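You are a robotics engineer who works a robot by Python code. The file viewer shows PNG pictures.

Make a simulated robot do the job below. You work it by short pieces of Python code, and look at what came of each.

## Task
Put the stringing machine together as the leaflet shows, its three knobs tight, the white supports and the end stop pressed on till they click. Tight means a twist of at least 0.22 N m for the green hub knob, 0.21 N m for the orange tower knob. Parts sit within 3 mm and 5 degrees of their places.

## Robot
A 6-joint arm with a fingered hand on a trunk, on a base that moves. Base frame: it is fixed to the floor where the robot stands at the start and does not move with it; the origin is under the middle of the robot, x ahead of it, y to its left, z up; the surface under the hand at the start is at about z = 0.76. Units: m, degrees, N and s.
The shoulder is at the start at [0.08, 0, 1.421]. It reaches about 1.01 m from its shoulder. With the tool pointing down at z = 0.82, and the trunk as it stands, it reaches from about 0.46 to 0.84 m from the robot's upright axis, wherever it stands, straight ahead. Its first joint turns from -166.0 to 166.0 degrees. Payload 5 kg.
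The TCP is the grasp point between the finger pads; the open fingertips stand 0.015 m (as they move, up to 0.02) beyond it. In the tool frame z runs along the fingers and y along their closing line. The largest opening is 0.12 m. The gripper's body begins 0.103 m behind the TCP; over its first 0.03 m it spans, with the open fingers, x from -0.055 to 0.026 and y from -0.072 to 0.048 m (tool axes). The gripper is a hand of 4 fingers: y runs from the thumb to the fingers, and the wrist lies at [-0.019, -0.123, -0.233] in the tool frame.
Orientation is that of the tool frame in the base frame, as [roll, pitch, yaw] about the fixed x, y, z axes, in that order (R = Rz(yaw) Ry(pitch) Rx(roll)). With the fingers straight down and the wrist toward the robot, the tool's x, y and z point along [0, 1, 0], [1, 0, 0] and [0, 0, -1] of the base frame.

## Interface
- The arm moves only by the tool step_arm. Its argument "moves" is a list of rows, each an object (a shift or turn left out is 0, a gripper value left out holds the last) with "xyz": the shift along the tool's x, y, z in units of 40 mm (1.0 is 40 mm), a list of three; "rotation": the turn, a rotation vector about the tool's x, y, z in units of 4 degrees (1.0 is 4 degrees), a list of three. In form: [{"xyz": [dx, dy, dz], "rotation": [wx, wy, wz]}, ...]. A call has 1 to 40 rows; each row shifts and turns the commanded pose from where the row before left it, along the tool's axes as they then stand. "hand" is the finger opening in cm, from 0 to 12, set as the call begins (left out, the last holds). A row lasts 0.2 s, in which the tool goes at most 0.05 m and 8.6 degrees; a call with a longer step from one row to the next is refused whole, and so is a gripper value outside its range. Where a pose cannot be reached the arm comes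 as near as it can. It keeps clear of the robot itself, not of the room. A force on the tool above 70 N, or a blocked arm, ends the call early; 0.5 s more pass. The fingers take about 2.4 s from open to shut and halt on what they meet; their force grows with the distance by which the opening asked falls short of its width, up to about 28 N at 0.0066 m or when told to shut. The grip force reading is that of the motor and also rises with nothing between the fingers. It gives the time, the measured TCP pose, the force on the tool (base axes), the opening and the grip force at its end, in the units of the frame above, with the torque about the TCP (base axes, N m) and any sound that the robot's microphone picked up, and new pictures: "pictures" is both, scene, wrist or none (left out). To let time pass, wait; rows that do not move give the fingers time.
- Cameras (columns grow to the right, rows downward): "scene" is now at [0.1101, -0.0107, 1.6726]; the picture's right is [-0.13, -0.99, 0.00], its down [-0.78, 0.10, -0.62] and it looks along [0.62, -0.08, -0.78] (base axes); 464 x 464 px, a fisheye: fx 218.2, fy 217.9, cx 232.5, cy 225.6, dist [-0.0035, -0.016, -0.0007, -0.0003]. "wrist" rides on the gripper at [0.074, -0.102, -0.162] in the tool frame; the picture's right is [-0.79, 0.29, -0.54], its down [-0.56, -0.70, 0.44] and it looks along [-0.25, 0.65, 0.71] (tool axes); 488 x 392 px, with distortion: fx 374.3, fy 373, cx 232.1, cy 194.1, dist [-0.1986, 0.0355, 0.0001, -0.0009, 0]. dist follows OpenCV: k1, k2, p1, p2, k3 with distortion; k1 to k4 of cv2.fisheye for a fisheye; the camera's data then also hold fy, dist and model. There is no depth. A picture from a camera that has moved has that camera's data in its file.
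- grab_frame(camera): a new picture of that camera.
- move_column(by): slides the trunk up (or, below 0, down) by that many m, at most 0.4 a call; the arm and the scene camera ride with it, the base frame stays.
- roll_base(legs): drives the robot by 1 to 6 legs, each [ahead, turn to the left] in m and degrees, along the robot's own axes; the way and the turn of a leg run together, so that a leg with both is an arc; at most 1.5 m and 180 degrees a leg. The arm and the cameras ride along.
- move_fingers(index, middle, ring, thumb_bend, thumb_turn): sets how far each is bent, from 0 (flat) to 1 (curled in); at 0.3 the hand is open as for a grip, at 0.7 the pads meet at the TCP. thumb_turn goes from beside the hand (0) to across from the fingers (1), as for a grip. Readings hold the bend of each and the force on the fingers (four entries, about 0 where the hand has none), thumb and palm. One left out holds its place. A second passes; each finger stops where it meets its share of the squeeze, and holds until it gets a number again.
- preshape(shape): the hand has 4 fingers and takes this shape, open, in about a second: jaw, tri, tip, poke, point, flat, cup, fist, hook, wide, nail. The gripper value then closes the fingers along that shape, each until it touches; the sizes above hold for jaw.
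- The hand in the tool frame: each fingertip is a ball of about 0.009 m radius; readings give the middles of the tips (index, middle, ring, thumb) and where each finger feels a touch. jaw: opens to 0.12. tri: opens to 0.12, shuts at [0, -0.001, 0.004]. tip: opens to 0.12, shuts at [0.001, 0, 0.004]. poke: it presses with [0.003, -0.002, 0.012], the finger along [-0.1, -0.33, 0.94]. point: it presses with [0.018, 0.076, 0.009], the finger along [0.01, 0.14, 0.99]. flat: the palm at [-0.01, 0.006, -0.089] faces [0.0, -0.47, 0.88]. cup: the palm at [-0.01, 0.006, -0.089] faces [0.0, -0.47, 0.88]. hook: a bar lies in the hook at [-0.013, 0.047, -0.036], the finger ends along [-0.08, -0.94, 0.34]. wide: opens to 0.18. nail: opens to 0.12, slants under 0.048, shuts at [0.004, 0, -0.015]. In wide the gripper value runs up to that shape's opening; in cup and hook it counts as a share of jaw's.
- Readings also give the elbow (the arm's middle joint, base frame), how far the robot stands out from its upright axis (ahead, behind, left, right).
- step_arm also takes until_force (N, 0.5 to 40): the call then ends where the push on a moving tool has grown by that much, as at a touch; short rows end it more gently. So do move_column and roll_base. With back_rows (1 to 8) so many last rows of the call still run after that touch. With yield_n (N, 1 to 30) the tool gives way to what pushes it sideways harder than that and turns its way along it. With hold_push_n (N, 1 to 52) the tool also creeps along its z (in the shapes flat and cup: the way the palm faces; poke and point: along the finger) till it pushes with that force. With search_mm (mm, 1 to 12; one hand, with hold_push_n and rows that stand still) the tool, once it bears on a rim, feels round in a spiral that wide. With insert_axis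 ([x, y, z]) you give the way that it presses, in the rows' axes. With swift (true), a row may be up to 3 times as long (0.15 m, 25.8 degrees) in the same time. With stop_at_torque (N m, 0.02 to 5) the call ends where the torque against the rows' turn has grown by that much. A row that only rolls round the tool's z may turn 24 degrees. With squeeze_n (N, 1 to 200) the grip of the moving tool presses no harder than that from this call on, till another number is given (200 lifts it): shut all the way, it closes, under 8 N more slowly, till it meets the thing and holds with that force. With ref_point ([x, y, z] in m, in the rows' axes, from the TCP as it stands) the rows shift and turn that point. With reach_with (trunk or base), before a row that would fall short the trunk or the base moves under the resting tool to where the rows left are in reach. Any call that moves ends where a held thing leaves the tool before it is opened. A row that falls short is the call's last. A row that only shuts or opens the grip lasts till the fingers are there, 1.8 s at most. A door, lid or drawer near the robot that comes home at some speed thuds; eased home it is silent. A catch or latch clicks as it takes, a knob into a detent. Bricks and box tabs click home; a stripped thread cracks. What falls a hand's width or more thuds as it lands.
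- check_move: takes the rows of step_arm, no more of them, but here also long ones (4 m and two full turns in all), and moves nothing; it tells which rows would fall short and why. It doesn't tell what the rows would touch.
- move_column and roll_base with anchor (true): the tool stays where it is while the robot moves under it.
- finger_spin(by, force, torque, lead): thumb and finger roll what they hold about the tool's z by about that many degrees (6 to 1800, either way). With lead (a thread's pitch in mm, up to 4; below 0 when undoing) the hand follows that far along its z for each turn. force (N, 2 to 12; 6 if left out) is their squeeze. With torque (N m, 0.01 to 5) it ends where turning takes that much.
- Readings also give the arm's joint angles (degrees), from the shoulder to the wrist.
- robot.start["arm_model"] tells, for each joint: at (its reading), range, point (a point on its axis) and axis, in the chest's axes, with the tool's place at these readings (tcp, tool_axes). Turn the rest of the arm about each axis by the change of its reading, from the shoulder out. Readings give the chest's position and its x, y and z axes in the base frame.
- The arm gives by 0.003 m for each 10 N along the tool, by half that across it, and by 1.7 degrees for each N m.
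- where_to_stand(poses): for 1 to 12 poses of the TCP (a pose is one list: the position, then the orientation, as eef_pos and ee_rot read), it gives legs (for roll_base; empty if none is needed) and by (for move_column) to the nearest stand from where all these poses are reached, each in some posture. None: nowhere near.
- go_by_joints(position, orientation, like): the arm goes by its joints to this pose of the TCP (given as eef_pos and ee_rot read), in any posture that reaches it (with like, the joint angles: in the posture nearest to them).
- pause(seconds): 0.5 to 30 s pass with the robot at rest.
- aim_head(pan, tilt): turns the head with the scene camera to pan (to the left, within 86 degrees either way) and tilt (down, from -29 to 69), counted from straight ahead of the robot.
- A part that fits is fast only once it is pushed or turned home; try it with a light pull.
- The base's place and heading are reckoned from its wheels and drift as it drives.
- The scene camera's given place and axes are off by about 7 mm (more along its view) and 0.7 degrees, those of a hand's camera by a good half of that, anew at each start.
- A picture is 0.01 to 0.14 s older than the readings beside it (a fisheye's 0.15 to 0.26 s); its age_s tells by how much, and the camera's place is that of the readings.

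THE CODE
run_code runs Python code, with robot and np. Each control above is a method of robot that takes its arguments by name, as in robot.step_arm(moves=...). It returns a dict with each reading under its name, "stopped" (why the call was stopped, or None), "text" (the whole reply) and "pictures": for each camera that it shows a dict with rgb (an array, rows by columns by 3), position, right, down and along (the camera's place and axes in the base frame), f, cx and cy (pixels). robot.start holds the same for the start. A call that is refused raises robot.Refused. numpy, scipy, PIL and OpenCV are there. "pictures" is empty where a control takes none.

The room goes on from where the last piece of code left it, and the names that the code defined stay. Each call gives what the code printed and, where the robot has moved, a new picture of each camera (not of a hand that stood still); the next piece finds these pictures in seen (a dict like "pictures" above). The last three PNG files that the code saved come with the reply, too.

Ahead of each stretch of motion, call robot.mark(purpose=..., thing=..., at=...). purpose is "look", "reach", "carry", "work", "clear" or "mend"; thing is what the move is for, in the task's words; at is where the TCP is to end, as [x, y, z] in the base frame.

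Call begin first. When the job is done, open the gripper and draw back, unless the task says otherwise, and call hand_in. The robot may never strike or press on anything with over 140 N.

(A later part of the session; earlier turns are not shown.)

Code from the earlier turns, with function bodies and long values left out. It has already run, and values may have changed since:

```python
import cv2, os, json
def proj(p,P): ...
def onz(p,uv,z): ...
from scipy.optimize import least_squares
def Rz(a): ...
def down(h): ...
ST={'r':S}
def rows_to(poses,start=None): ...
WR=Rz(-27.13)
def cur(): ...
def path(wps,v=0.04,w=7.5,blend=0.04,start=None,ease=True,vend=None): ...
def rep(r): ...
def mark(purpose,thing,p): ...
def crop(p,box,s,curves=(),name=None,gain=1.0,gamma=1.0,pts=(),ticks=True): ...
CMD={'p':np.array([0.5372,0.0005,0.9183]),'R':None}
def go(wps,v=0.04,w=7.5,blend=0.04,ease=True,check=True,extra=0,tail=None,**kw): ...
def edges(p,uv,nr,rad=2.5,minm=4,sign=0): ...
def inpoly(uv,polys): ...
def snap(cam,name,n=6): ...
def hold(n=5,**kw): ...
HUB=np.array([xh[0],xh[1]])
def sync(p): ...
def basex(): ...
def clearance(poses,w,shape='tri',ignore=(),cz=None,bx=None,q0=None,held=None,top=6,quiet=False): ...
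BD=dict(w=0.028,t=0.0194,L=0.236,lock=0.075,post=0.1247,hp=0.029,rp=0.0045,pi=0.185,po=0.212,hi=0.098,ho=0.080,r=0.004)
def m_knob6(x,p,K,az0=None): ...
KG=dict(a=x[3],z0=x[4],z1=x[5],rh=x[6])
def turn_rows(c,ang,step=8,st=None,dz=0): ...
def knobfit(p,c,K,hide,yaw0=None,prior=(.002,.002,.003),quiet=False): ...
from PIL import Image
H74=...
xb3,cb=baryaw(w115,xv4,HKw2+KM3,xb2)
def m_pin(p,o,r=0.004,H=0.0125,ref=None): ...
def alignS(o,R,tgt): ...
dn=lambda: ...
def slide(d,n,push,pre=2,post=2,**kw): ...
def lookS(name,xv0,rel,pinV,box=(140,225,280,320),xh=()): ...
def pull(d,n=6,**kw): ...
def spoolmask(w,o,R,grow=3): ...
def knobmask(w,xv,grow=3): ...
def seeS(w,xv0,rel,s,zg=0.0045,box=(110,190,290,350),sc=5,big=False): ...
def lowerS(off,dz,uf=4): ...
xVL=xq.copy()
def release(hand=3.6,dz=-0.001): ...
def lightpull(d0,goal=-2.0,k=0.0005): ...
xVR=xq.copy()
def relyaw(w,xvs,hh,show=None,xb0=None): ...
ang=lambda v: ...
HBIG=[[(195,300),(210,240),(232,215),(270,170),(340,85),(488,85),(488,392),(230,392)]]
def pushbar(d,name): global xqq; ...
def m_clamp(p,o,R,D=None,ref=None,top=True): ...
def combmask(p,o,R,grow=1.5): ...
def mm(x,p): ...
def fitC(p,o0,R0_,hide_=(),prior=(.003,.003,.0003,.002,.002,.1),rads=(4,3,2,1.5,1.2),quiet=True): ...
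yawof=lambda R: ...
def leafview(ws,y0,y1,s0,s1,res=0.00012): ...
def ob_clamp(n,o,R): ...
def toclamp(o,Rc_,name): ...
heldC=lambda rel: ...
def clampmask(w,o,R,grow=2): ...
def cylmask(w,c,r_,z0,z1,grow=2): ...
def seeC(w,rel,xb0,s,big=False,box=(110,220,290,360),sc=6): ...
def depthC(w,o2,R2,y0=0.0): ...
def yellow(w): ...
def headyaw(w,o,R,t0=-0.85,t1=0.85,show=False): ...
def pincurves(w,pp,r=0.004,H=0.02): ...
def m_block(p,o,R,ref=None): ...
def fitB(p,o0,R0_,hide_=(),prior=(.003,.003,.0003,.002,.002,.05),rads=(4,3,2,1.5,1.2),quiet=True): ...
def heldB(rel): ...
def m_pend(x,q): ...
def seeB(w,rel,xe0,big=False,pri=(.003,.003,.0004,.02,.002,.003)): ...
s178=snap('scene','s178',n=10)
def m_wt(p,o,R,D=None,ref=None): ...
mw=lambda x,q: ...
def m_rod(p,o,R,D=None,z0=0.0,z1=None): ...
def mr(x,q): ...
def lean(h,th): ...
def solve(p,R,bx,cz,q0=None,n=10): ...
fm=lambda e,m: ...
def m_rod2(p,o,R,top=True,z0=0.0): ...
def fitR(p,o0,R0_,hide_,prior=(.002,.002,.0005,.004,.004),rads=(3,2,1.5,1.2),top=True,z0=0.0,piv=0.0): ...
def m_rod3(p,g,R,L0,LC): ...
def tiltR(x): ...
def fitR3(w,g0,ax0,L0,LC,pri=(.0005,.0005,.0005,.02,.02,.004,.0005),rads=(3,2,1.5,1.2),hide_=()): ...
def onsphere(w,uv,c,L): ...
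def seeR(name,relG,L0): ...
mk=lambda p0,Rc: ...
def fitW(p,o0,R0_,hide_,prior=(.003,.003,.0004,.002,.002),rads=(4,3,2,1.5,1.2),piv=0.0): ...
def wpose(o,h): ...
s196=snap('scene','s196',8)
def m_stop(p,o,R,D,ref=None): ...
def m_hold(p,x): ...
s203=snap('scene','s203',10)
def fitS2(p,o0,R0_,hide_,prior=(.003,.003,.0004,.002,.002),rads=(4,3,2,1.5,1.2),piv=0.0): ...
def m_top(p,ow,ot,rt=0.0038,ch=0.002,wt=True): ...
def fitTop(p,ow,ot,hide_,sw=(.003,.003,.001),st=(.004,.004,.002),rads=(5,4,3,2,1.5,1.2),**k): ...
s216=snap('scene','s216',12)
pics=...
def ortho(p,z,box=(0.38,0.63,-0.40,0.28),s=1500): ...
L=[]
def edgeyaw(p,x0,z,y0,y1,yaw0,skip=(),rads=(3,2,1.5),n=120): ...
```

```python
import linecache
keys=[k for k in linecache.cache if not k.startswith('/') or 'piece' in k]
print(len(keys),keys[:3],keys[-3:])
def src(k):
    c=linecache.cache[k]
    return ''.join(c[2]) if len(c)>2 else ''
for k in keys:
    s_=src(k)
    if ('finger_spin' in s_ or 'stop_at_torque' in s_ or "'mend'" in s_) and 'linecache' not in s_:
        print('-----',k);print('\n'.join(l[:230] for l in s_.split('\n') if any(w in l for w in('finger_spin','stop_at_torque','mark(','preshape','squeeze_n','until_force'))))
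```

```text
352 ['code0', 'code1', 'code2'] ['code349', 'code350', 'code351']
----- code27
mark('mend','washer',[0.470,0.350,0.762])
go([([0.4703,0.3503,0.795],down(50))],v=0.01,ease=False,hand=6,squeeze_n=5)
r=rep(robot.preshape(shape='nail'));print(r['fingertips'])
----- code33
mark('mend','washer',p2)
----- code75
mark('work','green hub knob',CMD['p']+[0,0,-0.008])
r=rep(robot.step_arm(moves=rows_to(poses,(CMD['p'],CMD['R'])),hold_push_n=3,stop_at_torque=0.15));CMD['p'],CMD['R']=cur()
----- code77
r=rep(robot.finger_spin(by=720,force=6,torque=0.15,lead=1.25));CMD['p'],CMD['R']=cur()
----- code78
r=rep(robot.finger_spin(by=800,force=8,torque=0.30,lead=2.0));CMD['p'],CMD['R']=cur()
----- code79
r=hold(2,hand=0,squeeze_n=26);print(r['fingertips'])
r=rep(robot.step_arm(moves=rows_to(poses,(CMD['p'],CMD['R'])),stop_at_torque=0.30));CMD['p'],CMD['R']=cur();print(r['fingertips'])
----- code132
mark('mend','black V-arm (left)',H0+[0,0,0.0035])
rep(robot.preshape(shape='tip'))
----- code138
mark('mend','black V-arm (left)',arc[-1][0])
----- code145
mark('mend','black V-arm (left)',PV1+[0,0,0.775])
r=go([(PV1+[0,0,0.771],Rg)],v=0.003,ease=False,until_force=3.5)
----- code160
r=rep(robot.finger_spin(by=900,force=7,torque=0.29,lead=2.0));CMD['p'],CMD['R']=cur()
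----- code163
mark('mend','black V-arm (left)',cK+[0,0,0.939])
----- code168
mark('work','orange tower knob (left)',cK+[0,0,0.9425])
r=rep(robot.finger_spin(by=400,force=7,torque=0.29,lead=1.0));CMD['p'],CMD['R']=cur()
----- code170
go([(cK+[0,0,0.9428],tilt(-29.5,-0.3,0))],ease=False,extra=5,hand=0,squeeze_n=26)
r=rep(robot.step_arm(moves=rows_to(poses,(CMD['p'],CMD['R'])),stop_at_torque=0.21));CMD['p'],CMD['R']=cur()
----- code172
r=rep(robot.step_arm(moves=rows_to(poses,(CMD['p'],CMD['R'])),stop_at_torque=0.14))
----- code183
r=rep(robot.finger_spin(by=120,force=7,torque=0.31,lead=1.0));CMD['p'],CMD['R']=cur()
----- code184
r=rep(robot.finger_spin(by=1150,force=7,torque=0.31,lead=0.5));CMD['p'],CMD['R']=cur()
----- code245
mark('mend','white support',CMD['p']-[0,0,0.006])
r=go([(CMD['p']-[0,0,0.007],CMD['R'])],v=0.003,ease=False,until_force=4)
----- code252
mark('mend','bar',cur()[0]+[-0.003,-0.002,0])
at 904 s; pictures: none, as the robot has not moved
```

```python
print(KG,BD)
print('xVR',np.round(xVR,4),np.degrees(xVR[5]),'xVL',np.round(xVL,4),np.degrees(xVL[5]),xb3)
for k in('w164','w165'):
    xk=knobfit(pics[k],[*HUB,0.8425],KG,HBIG,prior=(.002,.002,.001))
p0,Rc=cur()
for h in(-20,0,20):
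    print(h,fm(*solve([*HUB,0.8605],down(h),basex(),1.5526)[1:]))
wps=[(np.array([0.37,-0.17,1.14]),down(-18)),(np.array([0.49,0.01,1.02]),down(-15)),(np.array([*HUB,0.90]),down(-15))]
ps=path(wps,0.04,7.5,0.05,start=(p0,Rc));print(len(ps))
q,e,b=clearance(ps,0.058)
q,e,b=clearance([(np.array([*HUB,0.8605]),down(h)) for h in np.linspace(-25,25,6)],0.058,q0=q,ignore=('green','bar'))
for y in(0.085,0.095,0.105):
    clearance([(np.array([0.501-(y-0.0236)*0.062,y,z]),down(3.5)) for z in(0.88,0.86,0.838)],0.074,q0=q,ignore=())
```

```text
{'a': np.float64(0.019381321813879946), 'z0': np.float64(0.004785750828045485), 'z1': np.float64(0.018651395223444552), 'rh': np.float64(0.0038585705098663613), 'vis': [1, 2, 3]} {'w': 0.028, 't': 0.0194, 'L': np.float64(0.23509308688483602), 'lock': 0.075, 'post': np.float64(0.12492444916294922), 'hp': np.float64(0.027661203772964486), 'rp': np.float64(0.004596976976712843), 'pi': np.float64(0.18480443342470415), 'po': np.float64(0.21198139744362096), 'hi': np.float64(0.0975207529870259), 'ho': np.float64(0.0770317190118063), 'r': np.float64(0.0035789566612067416)}
xVR [ 5.1230e-01 -1.7320e-01  9.1340e-01 -5.7000e-03 -1.3000e-03  1.6461e+00] 94.31493455355462 xVL [ 4.897e-01  2.232e-01  9.125e-01 -4.000e-04 -7.500e-03 -1.519e+00] -87.0338962003485 [ 4.98829018e-01  2.56987304e-02  8.22543255e-01 -1.40970895e-04
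 -1.48939242e-03  6.12677994e-02]
knob [0.501  0.0236 0.8425] [0. 0. 0.] score 0
knob [0.501  0.0236 0.8425] [0. 0. 0.] score 0
-20 m59(j2)
0 m59(j2)
20 m60(j4)
16
ik err 0.0000 elbow x 0.09 q [-6.0, -1.0, 96.0, -14.0, -60.0, 24.0] min margin 5 step 7 | green-thumb 29mm@15, bar-finger 45mm@15, clampRh-curled 51mm@15, redpin-thumb 62mm@15, clampR-curled 67mm@15, clampLh-thumb 87mm@15
ik err 0.0000 elbow x 0.11 q [7.0, 3.0, 85.0, 22.0, -57.0, -39.0] min margin 57 step 17 | redpin-finger 39mm@5, clampRh-curled 44mm@0, plate-finger 48mm@0, clampR-curled 50mm@0, supLn-camera 53mm@1, postR-curled 65mm@0
ik err 0.0000 elbow x 0.11 q [-9.0, 0.0, 84.0, -4.0, -47.0, 7.0] min margin 55 step 4 | bar-finger 7mm@2, green-curled 10mm@2, supLn-camera 23mm@2, redpin-finger 24mm@1, plate-finger 25mm@2, clampLh-palm 26mm@2
ik err 0.0000 elbow x 0.11 q [-10.0, 0.0, 83.0, -6.0, -47.0, 9.0] min margin 55 step 4 | bar-finger 6mm@2, green-curled 15mm@2, clampLh-palm 18mm@2, supLn-camera 23mm@2, redpin-curled 23mm@2, plate-finger 25mm@2
ik err 0.0000 elbow x 0.12 q [-12.0, 1.0, 83.0, -7.0, -47.0, 11.0] min margin 56 step 4 | bar-finger 6mm@2, clampLh-palm 10mm@2, redpin-curled 15mm@2, supLn-camera 23mm@2, green-curled 23mm@2, plate-finger 25mm@2
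at 904 s; pictures: none, as the robot has not moved
```

```python
CMD['p'],CMD['R']=p0,Rc
mark('mend','the bar, turned on its hub (green hub knob)',[*HUB,0.8605])
r=go(wps,v=0.04,w=7.5,blend=0.05,hand=5.8)
w217=snap('wrist','w217',8);sync(w217)
xk=knobfit(w217,[*HUB,0.8425],KG,[H74],prior=(.003,.003,.0005))
crop(w217,(0,0,488,392),2,curves=m_knob6(xk,w217,KG),name='a.png',gamma=.8)
```

```text
t=907.6 p [0.4999, 0.0257, 0.9026] h -14.9 tilt [0.3, -0.2] F [-0.3, -0.4, -0.7] M [0.01, -0.02, 0.01] w 0.0574 ff [0.0, 0.1, 0.0, 0.1, 0.0, 0.0] cz 1.5535  {"joints allow a turn about the tool's z of": [150.0, -190.0]}
   read-cmd mm [-1.1, 2.1, 2.6] deg [0.26, -0.17, 0.07]
knob [0.5    0.0264 0.8435] [-0.5 -0.  50.3] score 53
at 908 s; pictures: scene, wrist, a.png
```

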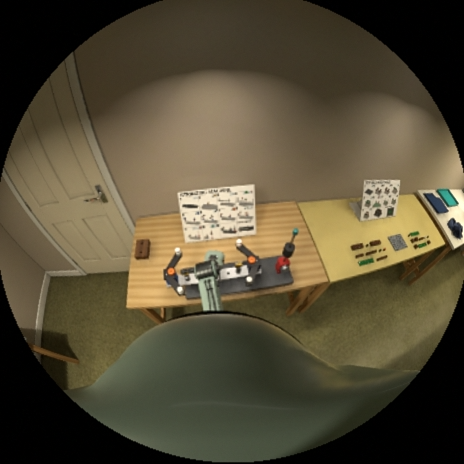

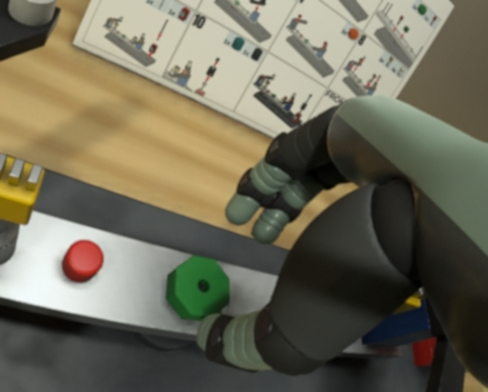

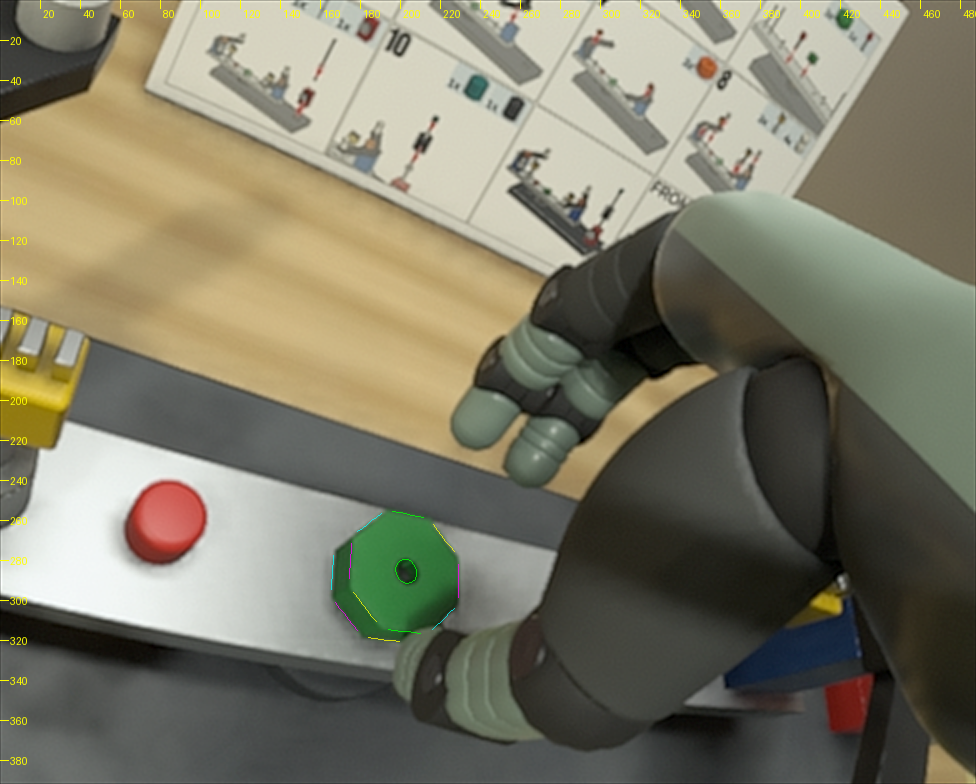

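```python
def vis_edge(p,x0,z,y0,y1,yaw0,masks,rads=(5,3,1.5),n=150,ret=False):
    ys=np.linspace(y0,y1,n);c=np.array([x0,-np.tan(np.radians(yaw0))])
    for rad in rads:
        P=np.c_[c[0]+c[1]*(ys-HUB[1]),ys,np.full(n,z)];uv=proj(p,P);t=proj(p,P+[c[1]*1e-3,1e-3,0])-uv;t/=np.linalg.norm(t,axis=1,keepdims=True);nr=np.c_[t[:,1],-t[:,0]]
        good=np.isfinite(uv).all(1)&np.isfinite(nr).all(1);uv,nr=uv[good],nr[good]
        off,ok,m=edges(p,uv,nr,rad,8);ok&=~inpoly(uv,masks);E=(uv+nr*off[:,None])[ok];Q=onz(p,E,z)
        rr=least_squares(lambda c:(c[0]+c[1]*(Q[:,1]-HUB[1])-Q[:,0])/0.0002,c,loss='cauchy');c=rr.x
    return c[0],-np.degrees(np.arctan(c[1])),len(Q),np.ptp(Q[:,1]),np.median(np.abs(rr.fun))*0.2,E
def barangle(p,hm,yaw0=3.5,name=None):
    m=list(hm)+cylmask(p,HUB,0.022,0.843,0.862,3)+cylmask(p,[0.492,0.151],0.016,0.843,0.935,4)+cylmask(p,[0.508,-0.098],0.016,0.843,0.935,4)+cylmask(p,[0.4965,0.0985],0.011,0.843,0.862,2)
    A=vis_edge(p,0.583,0.799,-0.10,0.165,2.1,m);B=vis_edge(p,0.528,0.843,-0.10,0.185,yaw0,m);C=vis_edge(p,0.4715,0.843,-0.10,0.185,yaw0,m)
    for n,t in(('plate',A),('bar far',B),('bar near',C)):print('  %s x %.4f yaw %.2f n %d span %.3f e %.2f'%(n,*t[:5]))
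    print('  bar-plate: %.2f'%((B[1]+C[1])/2-A[1]))
    if name:crop(p,(0,100,400,392),2.5,pts=list(A[5][::3])+list(B[5][::3])+list(C[5][::3]),name=name,gamma=.8)
    return (B[1]+C[1])/2,A[1]
H58=[[(195,340),(198,318),(215,310),(262,305),(278,262),(258,245),(222,222),(226,200),(270,135),(340,95),(488,95),(488,392),(215,392)]]
barangle(w217,H58,name='a.png')
```

```text
  plate x 0.5833 yaw 2.24 n 101 span 0.178 e 0.03
  bar far x 0.5283 yaw 3.70 n 77 span 0.178 e 0.04
  bar near x 0.4727 yaw 3.78 n 63 span 0.119 e 0.03
  bar-plate: 1.50
at 908 s; pictures: a.png
```

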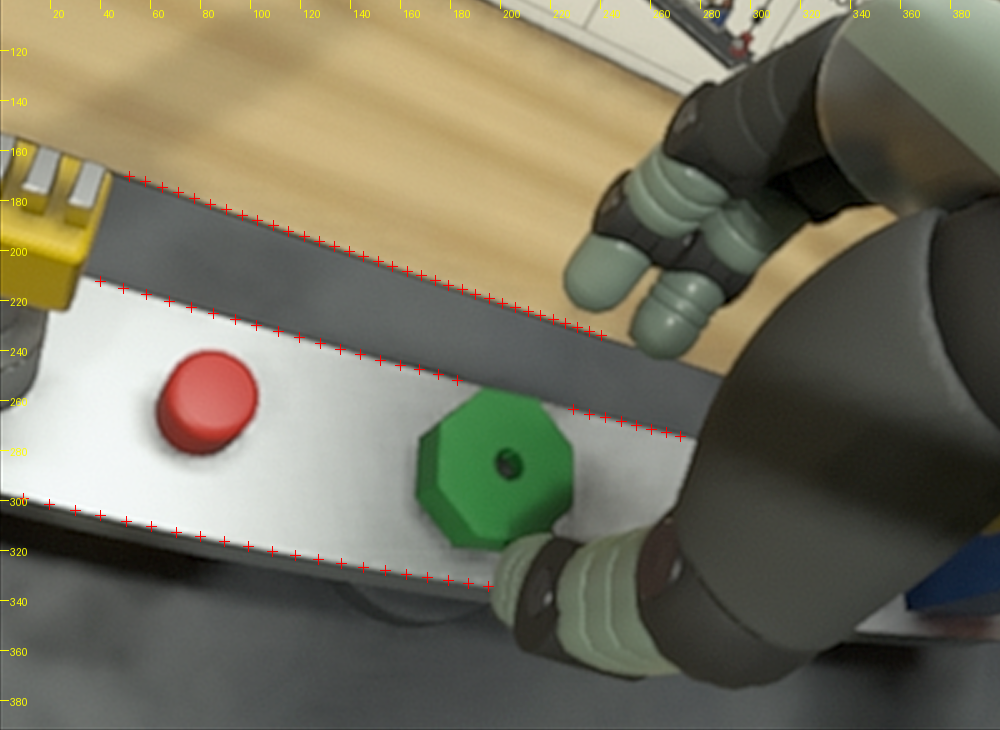

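```python
cG=xk[:2].copy();hK=np.degrees(xk[5])-90
Rk=down(hK);pk=np.array([*cG,0.8615])-0.0004*Rk[:,1]
q,e,b=clearance([(pk+[0,0,0.02],Rk)]+[(pk,down(h)) for h in np.linspace(hK-8,hK+35,6)],0.058,ignore=('green','bar'))
assert min(v[0] for v in b.values())>0.012
r=go([(pk+[0,0,0.018],Rk),(pk+[0,0,0.006],Rk)],v=0.015,w=6,blend=0.008)
r=go([(pk,Rk)],v=0.003,ease=False,until_force=2.5)
r=hold(5,hand=0,squeeze_n=26);print(r['fingertips'])
w218=snap('wrist','w218',6)
crop(w218,(130,180,320,360),5,name='a.png',gamma=.8)
```

```text
ik err 0.0000 elbow x 0.11 q [-3.0, -1.0, 89.0, -6.0, -51.0, 9.0] min margin 44 step 14 | redpin-thumb 28mm@1, clampRh-curled 46mm@2, plate-finger 49mm@1, clampR-curled 51mm@2, supLn-camera 53mm@5, clampLh-thumb 53mm@1
t=909.3 p [0.4977, 0.0257, 0.8671] h -39.8 tilt [-0.1, 0.1] F [0.6, 0.1, 0.2] M [0.01, 0.02, -0.01] w 0.0574 ff [0.1, 0.1, 0.0, 0.0, 0.0, 0.0] cz 1.5535  {"joints allow a turn about the tool's z of": [110.0, -170.0]}
   read-cmd mm [-2.0, -0.9, -0.4] deg [-0.08, 0.06, -0.14]
t=910.1 p [0.4993, 0.0266, 0.8623] h -39.8 tilt [-0.1, -0.1] F [-1.0, -0.2, -0.2] M [-0.0, -0.01, 0.0] w 0.0574 ff [0.0, 0.1, 0.0, 0.0, 0.0, 0.0] cz 1.5535  {"joints allow a turn about the tool's z of": [100.0, -170.0]}
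   read-cmd mm [-0.4, -0.0, 0.8] deg [-0.06, -0.08, -0.14]
t=912.7 p [0.4993, 0.0266, 0.8624] h -39.8 tilt [-0.1, -0.1] F [0.3, 0.6, -0.4] M [-0.0, 0.01, -0.03] w 0.0329 ff [8.7, 9.4, 0.0, 0.1, 17.3, 0.0] cz 1.5535  {'mean force': [0.17, 0.01, 0.04], 'touch': [[0.0088, 0.0169, 0.0043], [-0.0104, 0.0179, 0.0042], None, [-0.0008, -0.0208, 0.0035]], "joints allow a turn about the tool's z of": [100.0, -170.0]}
[[0.0104, 0.0243, 0.0041], [-0.0103, 0.0248, 0.003], [-0.0335, -0.0061, -0.0765], [0.0002, -0.0276, 0.0026]]
at 913 s; pictures: scene, wrist, a.png
```

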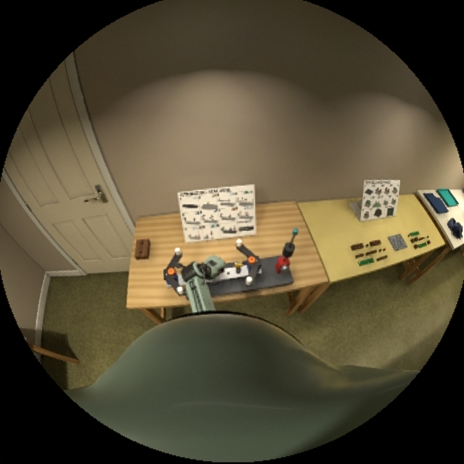

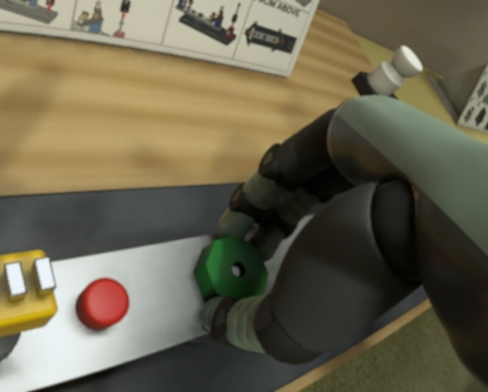

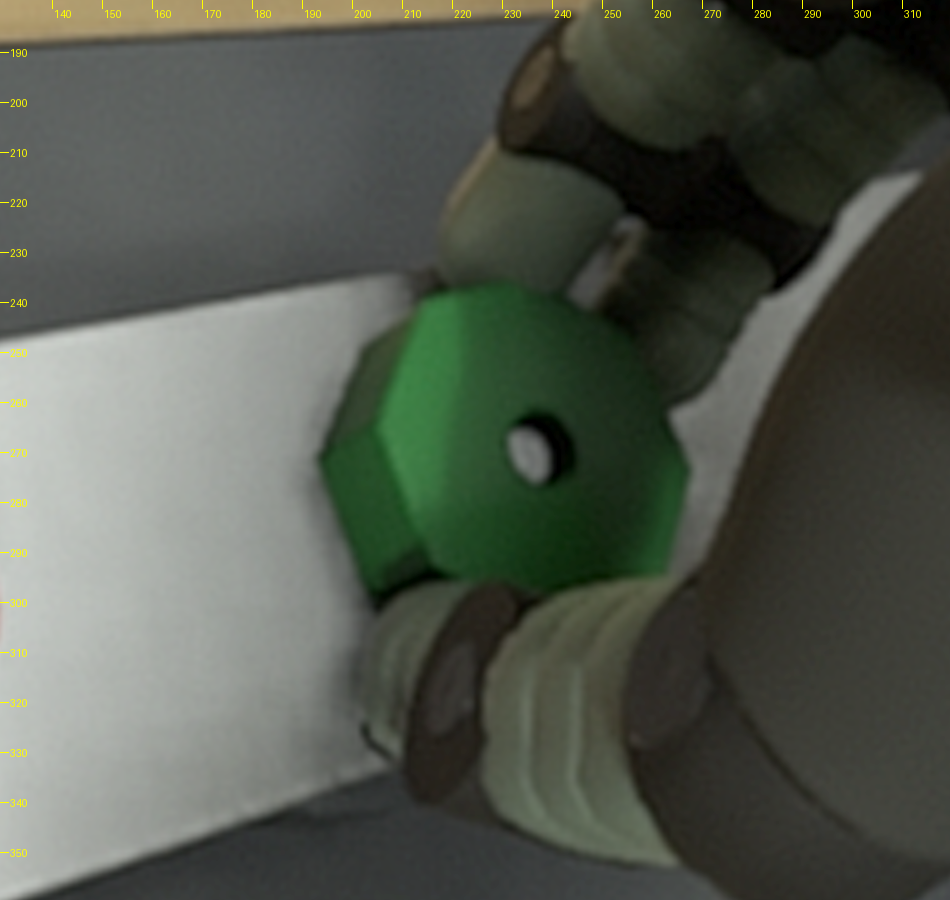

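```python
axK=CMD['p']+CMD['R']@[0,-0.0017,0]
poses=turn_rows(axK,36,3)
r=rep(robot.step_arm(moves=rows_to(poses,(CMD['p'],CMD['R']))+[{'xyz':[0,0,0]}]*2,stop_at_torque=0.7));CMD['p'],CMD['R']=poses[-1] if not r.get('stopped') else cur()
print(r['fingertips'])
w219=snap('wrist','w219',6);sync(w219)
H33=[[(198,320),(202,298),(215,292),(265,290),(278,262),(258,268),(215,240),(226,200),(270,135),(340,95),(488,95),(488,392),(215,392)]]
xk2=knobfit(w219,xk[:3],KG,H33,prior=(.002,.002,.0005))
barangle(w219,H33,name='a.png')
```

```text
t=916.0 p [0.5005, 0.0262, 0.8623] h -4.1 tilt [-0.1, -0.3] F [0.6, 1.5, 0.3] M [-0.01, -0.04, -0.01] w 0.0306 ff [9.7, 13.2, 0.0, 0.1, 22.4, 0.1] cz 1.5535  {'mean force': [0.52, 1.15, 0.1], 'touch': [[0.0089, 0.0175, 0.0042], [-0.0098, 0.0183, 0.0053], None, [-0.0031, -0.0217, 0.0036]], "joints allow a turn about the tool's z of": [140.0, -130.0]}
[[0.0125, 0.0231, 0.0056], [-0.0113, 0.0237, 0.0053], [-0.0335, -0.0043, -0.0784], [-0.0023, -0.0282, 0.0028]]
knob [0.4987 0.0264 0.8436] [ 0.1 -0.2  0.3] score 29
  plate x 0.5819 yaw 2.26 n 74 span 0.130 e 0.04
  bar far x 0.5269 yaw 3.70 n 51 span 0.147 e 0.03
  bar near x 0.4714 yaw 3.86 n 57 span 0.107 e 0.02
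  bar-plate: 1.52
at 916 s; pictures: scene, wrist, a.png
```

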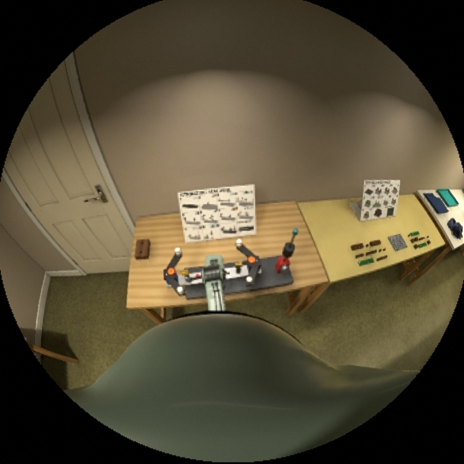

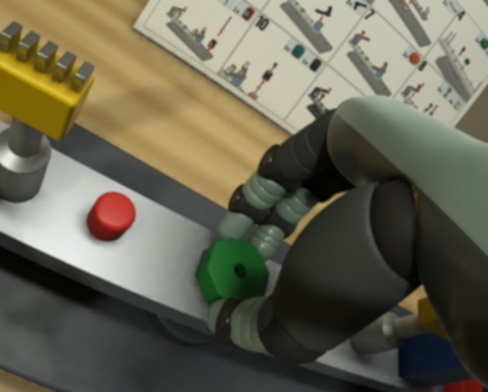

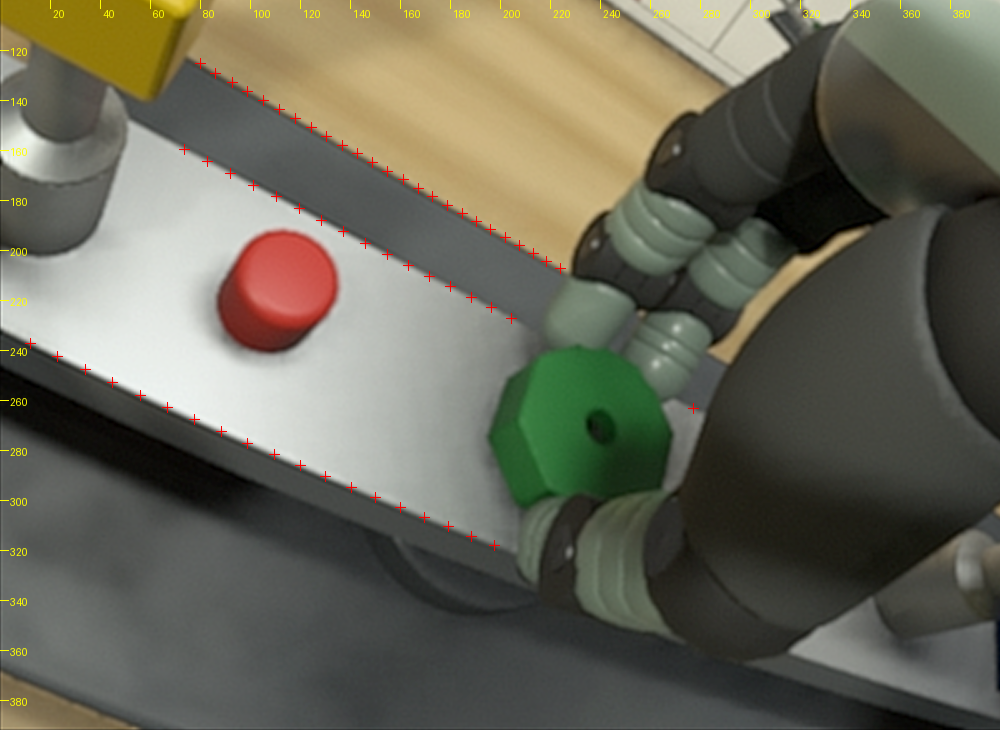

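```python
hubN=np.array([0.4992,0.0250])
Rb=down(3.7);pb=np.array([*(hubN+Rz(3.7)[:2,:2]@[0,0.068]),0.839])
mark('mend','the bar',pb)
ps=path([(pb+[0,-0.01,0.02],Rb),(pb,Rb)],0.015,4,0.012,start=(CMD['p'],CMD['R']))
q,e,b=clearance(ps,0.076)
r=hold(4,hand=7.6,squeeze_n=12)
r=go([(pb+[0,-0.01,0.02],Rb),(pb,Rb)],v=0.015,w=4,blend=0.012)
w220=snap('wrist','w220',6);sync(w220)
crop(w220,(0,0,488,392),2,name='a.png',gamma=.8)
```

```text
ik err 0.0000 elbow x 0.11 q [-10.0, 0.0, 84.0, -5.0, -47.0, 9.0] min margin 58 step 2 | bar-finger 6mm@6, green-curled 15mm@7, clampLh-palm 20mm@7, redpin-finger 23mm@5, supLn-camera 23mm@7, plate-finger 26mm@7
t=918.3 p [0.5005, 0.0261, 0.8623] h -3.9 tilt [-0.3, -0.1] F [1.0, -0.5, 0.4] M [-0.0, 0.01, -0.01] w 0.0736 ff [0.1, 0.0, 0.1, 0.1, 0.1, 0.1] cz 1.5535  {'mean force': [0.1, -0.03, 0.24], "joints allow a turn about the tool's z of": [140.0, -130.0]}
t=920.2 p [0.4941, 0.0925, 0.8391] h 3.9 tilt [-0.3, 0.3] F [-0.7, -0.1, 0.1] M [-0.01, -0.02, 0.01] w 0.0736 ff [0.0, 0.0, 0.0, 0.1, 0.1, 0.0] cz 1.5535  {"joints allow a turn about the tool's z of": [120.0, -120.0]}
   read-cmd mm [-0.7, -0.4, 0.1] deg [-0.32, 0.28, 0.17]
at 920 s; pictures: scene, wrist, a.png
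```

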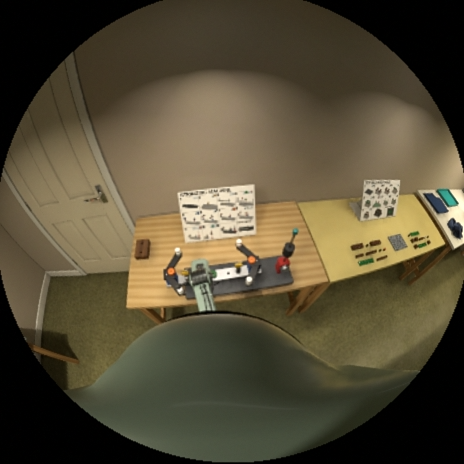

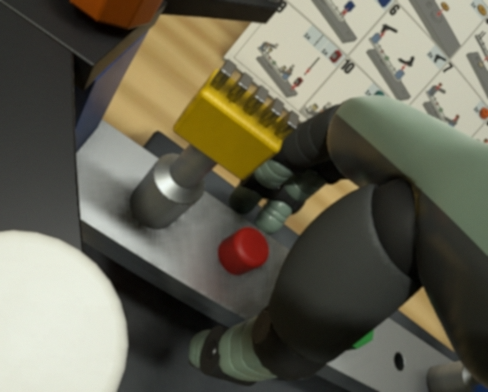

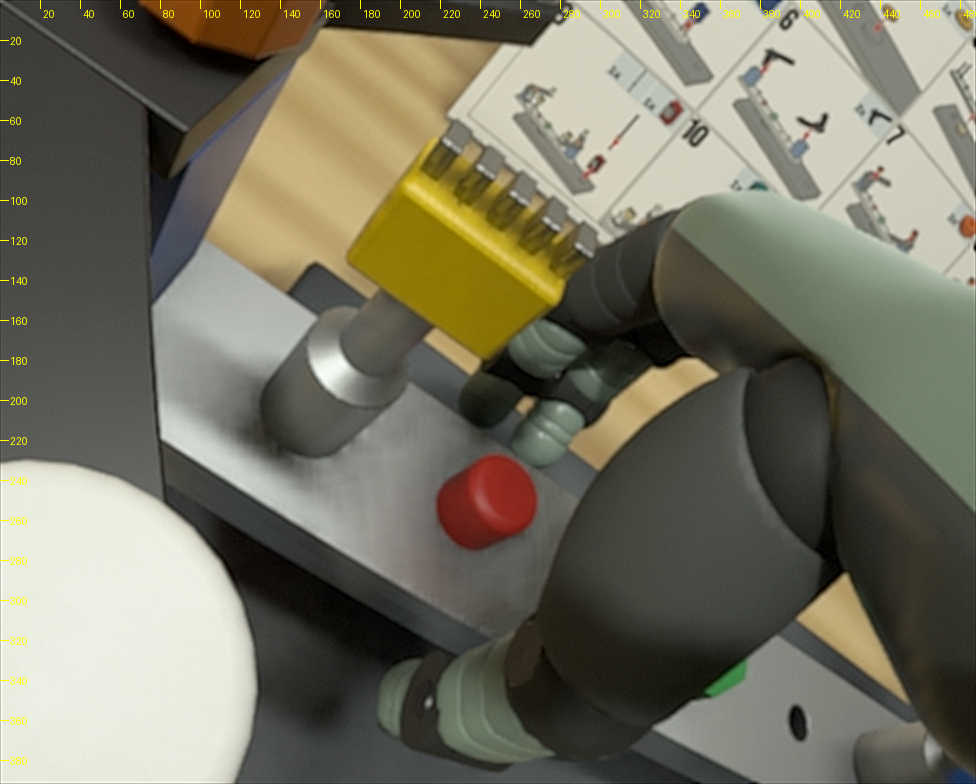

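```python
HB=[[(185,345),(192,326),(262,303),(278,240),(250,235),(226,205),(240,180),(170,130),(225,55),(300,110),(340,95),(488,95),(488,250),(425,280),(395,300),(378,345),(325,372),(290,385),(215,392)],
    [(0,0),(165,0),(105,120),(82,150),(86,250),(130,320),(130,392),(0,392)],[(126,200),(150,155),(200,135),(215,165),(190,225),(150,235)],[(420,360),(488,345),(488,392),(420,392)]]
def barangle2(p,yaw0,name=None):
    A=vis_edge(p,0.582,0.799,-0.10,0.165,2.2,HB,rads=(3,2,1.5));B=vis_edge(p,0.527,0.843,-0.09,0.19,yaw0,HB,rads=(3,2,1.5));C=vis_edge(p,0.4715,0.843,-0.09,0.19,yaw0,HB,rads=(3,2,1.5))
    for n,t in(('plate',A),('bar far',B),('bar near',C)):print('  %s x %.4f yaw %.2f n %d span %.3f e %.2f'%(n,*t[:5]))
    print('  bar-plate: %.2f'%((B[1]+C[1])/2-A[1]))
    if name:crop(p,(0,0,488,392),2,pts=list(A[5][::2])+list(B[5][::2])+list(C[5][::2]),name=name,gamma=.8)
barangle2(w220,3.7)
r=hold(4,hand=0,squeeze_n=12);print(r['fingertips'])
w221=snap('wrist','w221',6);barangle2(w221,3.7,'a.png')
```

```text
plate x 0.5824 yaw 2.22 n 20 span 0.265 e 0.03
  bar far x 0.5275 yaw 3.77 n 52 span 0.280 e 0.04
  bar near x 0.4715 yaw 3.73 n 67 span 0.197 e 0.02
  bar-plate: 1.53
t=922.5 p [0.4947, 0.0933, 0.8386] h 3.9 tilt [-0.3, 0.2] F [2.2, 0.1, 0.3] M [0.02, 0.02, 0.0] w 0.0516 ff [5.7, 6.3, 0.0, 0.0, 9.4, 0.0] cz 1.5527  {'mean force': [1.6, -0.26, -0.01], 'touch': [[0.0108, 0.0283, 0.0048], [-0.0112, 0.0284, 0.0052], None, [-0.0006, -0.028, 0.0038]], "joints allow a turn about the tool's z of": [120.0, -120.0]}
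[[0.0108, 0.0348, 0.0047], [-0.0124, 0.0348, 0.0054], [-0.0328, -0.0066, -0.0757], [0.0004, -0.0349, 0.0031]]
  plate x 0.5819 yaw 2.25 n 22 span 0.265 e 0.04
  bar far x 0.5271 yaw 3.95 n 54 span 0.280 e 0.05
  bar near x 0.4711 yaw 3.87 n 62 span 0.194 e 0.02
  bar-plate: 1.66
at 923 s; pictures: scene, wrist, a.png
```

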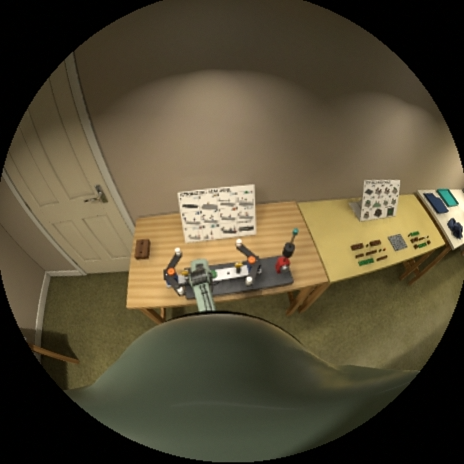

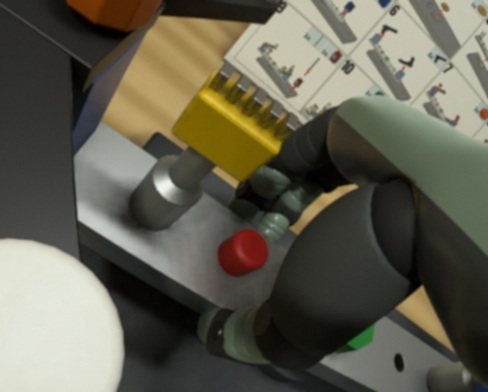

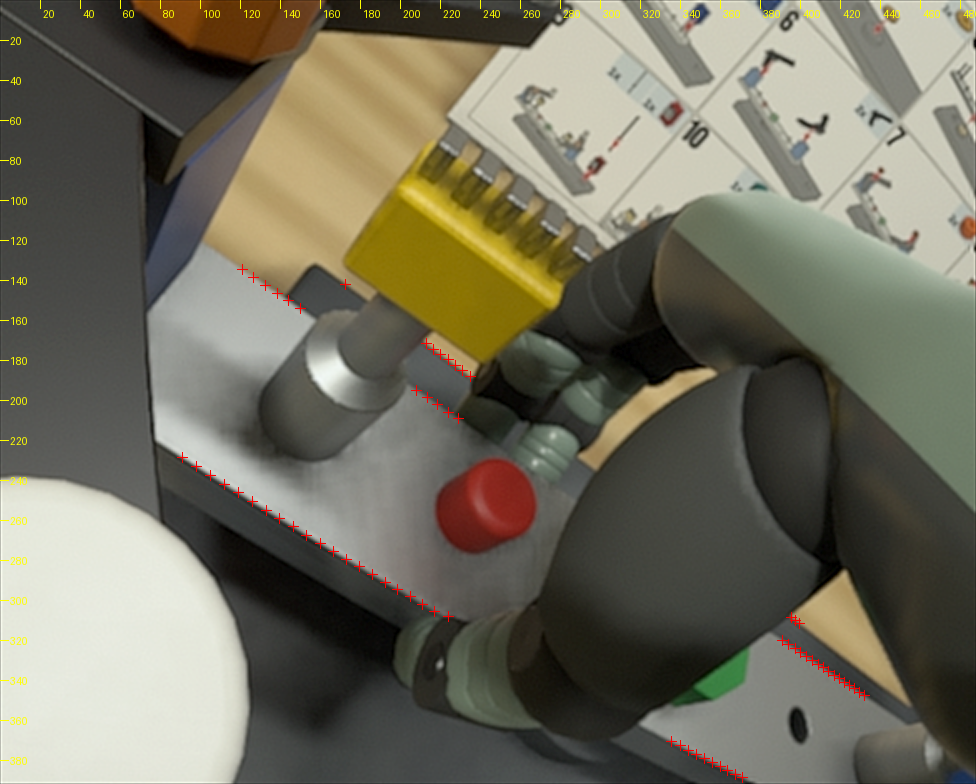

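```python
def swing(a,name,yaw0):
    poses=turn_rows(hubN,a,0.45)
    r=rep(robot.step_arm(moves=rows_to(poses,(CMD['p'],CMD['R']))+[{'xyz':[0,0,0]}]*2,until_force=8));CMD['p'],CMD['R']=poses[-1] if not r.get('stopped') else cur()
    w=snap('wrist',name,6)
    for y in yaw0: barangle2(w,y,'a.png')
    return w
w222=swing(-2.0,'w222',[2.7])
```

```text
t=924.1 p [0.4956, 0.0924, 0.839] h 2.5 tilt [-0.3, 0.3] F [-0.9, 1.6, 1.1] M [-0.01, 0.04, 0.07] w 0.051 ff [5.1, 6.1, 0.0, 0.0, 11.8, 0.0] cz 1.5527  {'mean force': [0.47, 1.13, 0.91], 'touch': [[0.0119, 0.0278, 0.0045], [-0.0124, 0.0274, 0.0055], None, [-0.0001, -0.0281, 0.0022]], "joints allow a turn about the tool's z of": [120.0, -120.0]}
  plate x 0.5822 yaw 2.16 n 18 span 0.265 e 0.04
  bar far x 0.5275 yaw 3.55 n 55 span 0.280 e 0.07
  bar near x 0.4715 yaw 3.43 n 65 span 0.199 e 0.02
  bar-plate: 1.33
at 924 s; pictures: scene, wrist, a.png
```

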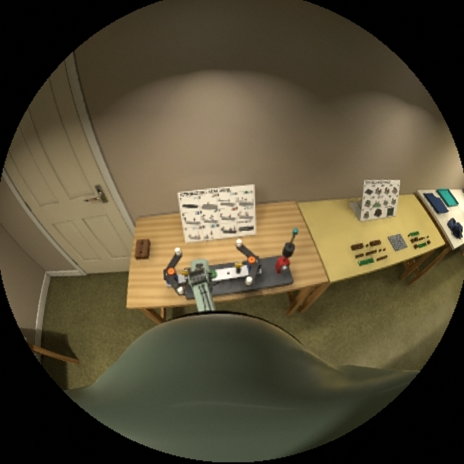

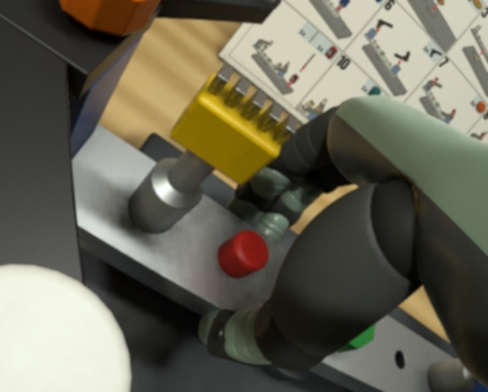

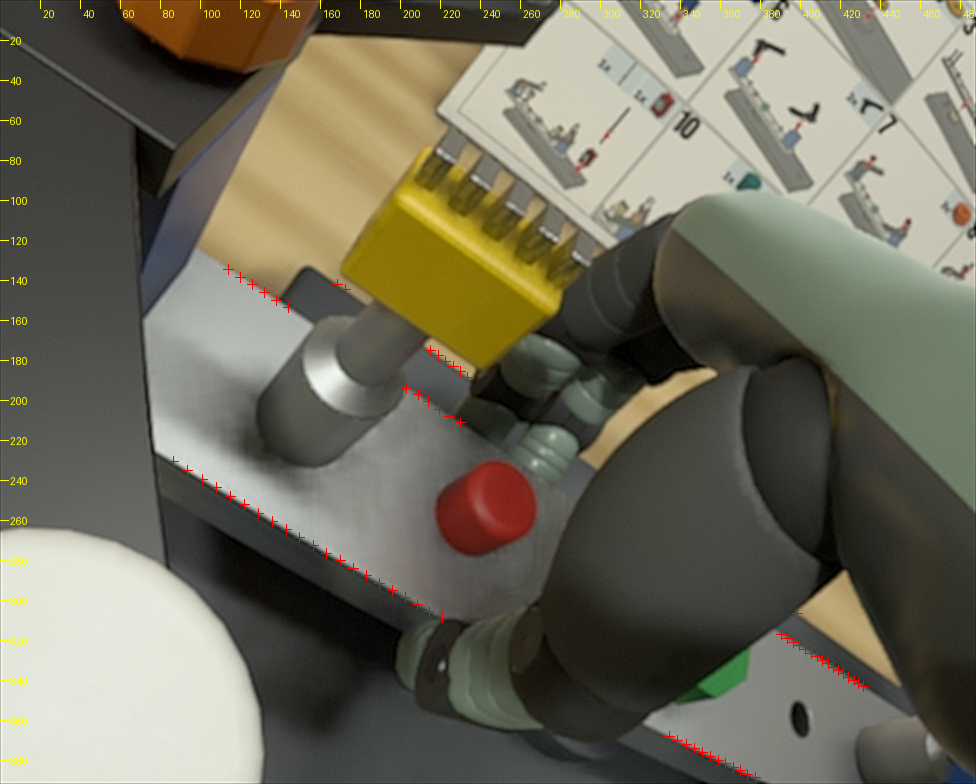

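```python
def nudge(d,name,yaw0):
    R=CMD['R'];u=np.array([np.cos(np.radians(3)),np.sin(np.radians(3)),0]);n=max(2,int(np.ceil(abs(d)/0.0006)))
    r=rep(robot.step_arm(moves=[{'xyz':(R.T@(u*d)/n/0.04).tolist()}]*n+[{'xyz':[0,0,0]}]*2,until_force=8));CMD['p']=CMD['p']+u*d
    w=snap('wrist',name,6);barangle2(w,yaw0,'a.png');return w
w223=nudge(0.002,'w223',2.7)
```

```text
t=925.7 p [0.4965, 0.094, 0.8385] h 2.5 tilt [-0.2, 0.3] F [-2.1, 1.2, -0.3] M [-0.0, 0.04, 0.1] w 0.0511 ff [4.6, 5.4, 0.1, 0.1, 12.2, 0.1] cz 1.553  {'mean force': [-0.48, 2.66, 0.66], 'touch': [[0.0112, 0.0274, 0.0058], [-0.0121, 0.0281, 0.0044], None, [-0.0001, -0.0283, 0.0032]], "joints allow a turn about the tool's z of": [120.0, -120.0]}
  plate x 0.5823 yaw 2.13 n 20 span 0.265 e 0.04
  bar far x 0.5275 yaw 3.30 n 55 span 0.280 e 0.05
  bar near x 0.4717 yaw 3.20 n 63 span 0.195 e 0.02
  bar-plate: 1.12
at 926 s; pictures: scene, wrist, a.png
```

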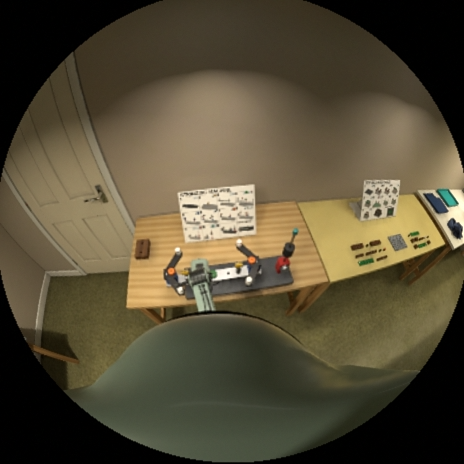

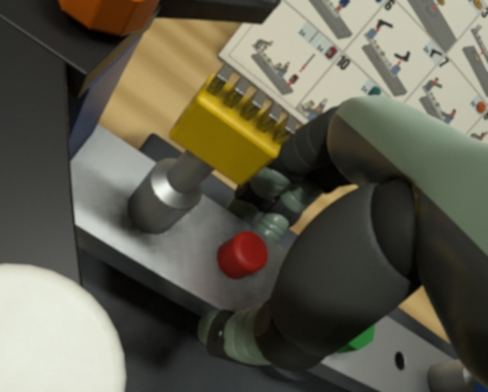

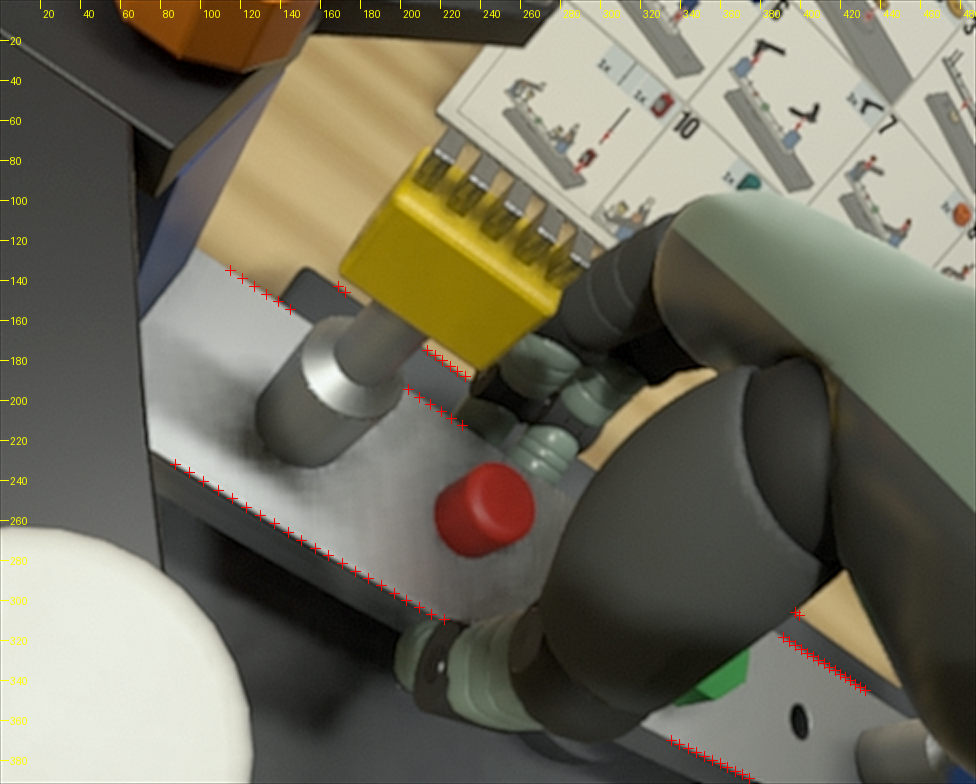

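```python
w224=nudge(0.003,'w224',2.7);print('mean F in W',(WR.T@ST['r']['mean force']).round(2))
```

```text
t=927.5 p [0.4981, 0.0932, 0.8392] h 2.4 tilt [-0.1, 0.4] F [-5.4, 0.7, 2.7] M [-0.0, 0.09, 0.03] w 0.0501 ff [3.9, 4.1, 0.0, 0.0, 13.5, 0.1] cz 1.553  {'mean force': [-4.15, 3.37, 2.82], 'touch': [[0.0115, 0.026, 0.004], [-0.011, 0.0255, 0.0053], None, [0.0001, -0.0304, 0.0033]], "joints allow a turn about the tool's z of": [120.0, -110.0]}
  plate x 0.5812 yaw 2.25 n 19 span 0.265 e 0.04
  bar far x 0.5266 yaw 2.81 n 58 span 0.280 e 0.06
  bar near x 0.4708 yaw 2.74 n 60 span 0.188 e 0.02
  bar-plate: 0.52
mean F in W [-5.23  1.11  2.82]
at 928 s; pictures: scene, wrist, a.png
```

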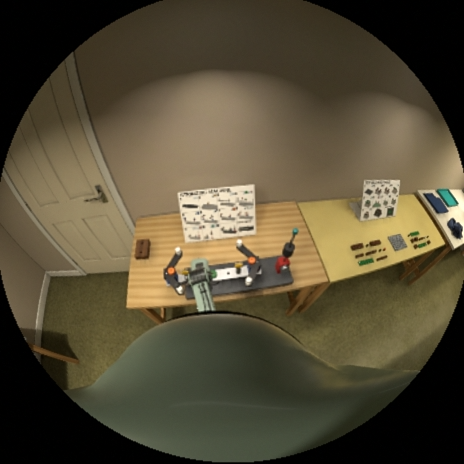

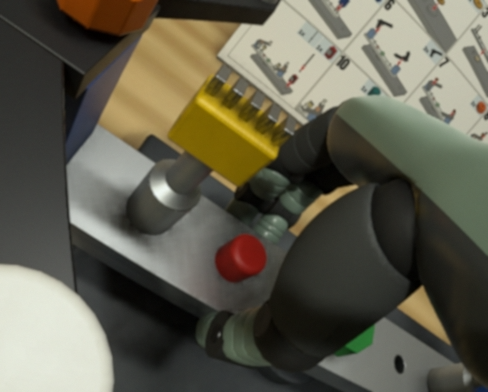

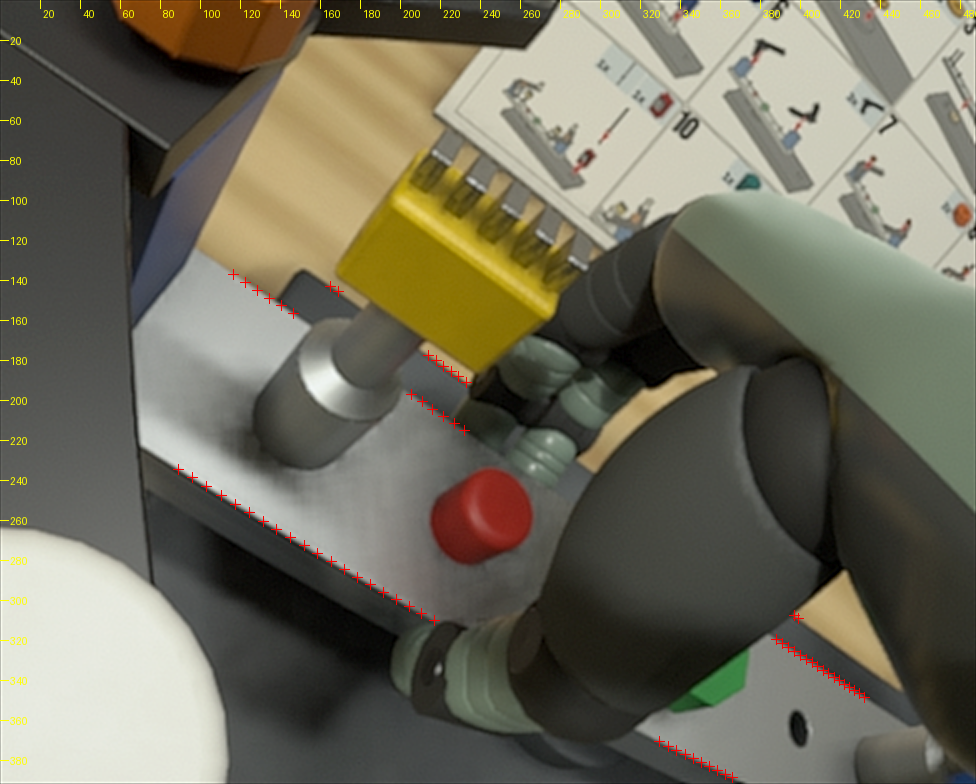

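```python
w225=nudge(0.002,'w225',2.3);print('mean F in W',(WR.T@ST['r']['mean force']).round(2))
```

```text
t=928.9 p [0.4998, 0.0927, 0.8387] h 2.2 tilt [-0.2, 0.4] F [-7.9, -0.7, 2.1] M [-0.0, 0.13, 0.03] w 0.0501 ff [3.0, 3.2, 0.1, 0.0, 13.6, 0.0] cz 1.553  {'mean force': [-6.79, 2.56, 1.55], 'touch': [[0.0113, 0.0257, 0.0037], [-0.0112, 0.0255, 0.0056], None, [0.0012, -0.0298, 0.0034]], "joints allow a turn about the tool's z of": [110.0, -110.0]}
  plate x 0.5814 yaw 2.19 n 19 span 0.265 e 0.02
  bar far x 0.5265 yaw 2.37 n 60 span 0.280 e 0.07
  bar near x 0.4710 yaw 2.32 n 57 span 0.182 e 0.02
  bar-plate: 0.16
mean F in W [-7.21 -0.81  1.55]
at 929 s; pictures: scene, wrist, a.png
```

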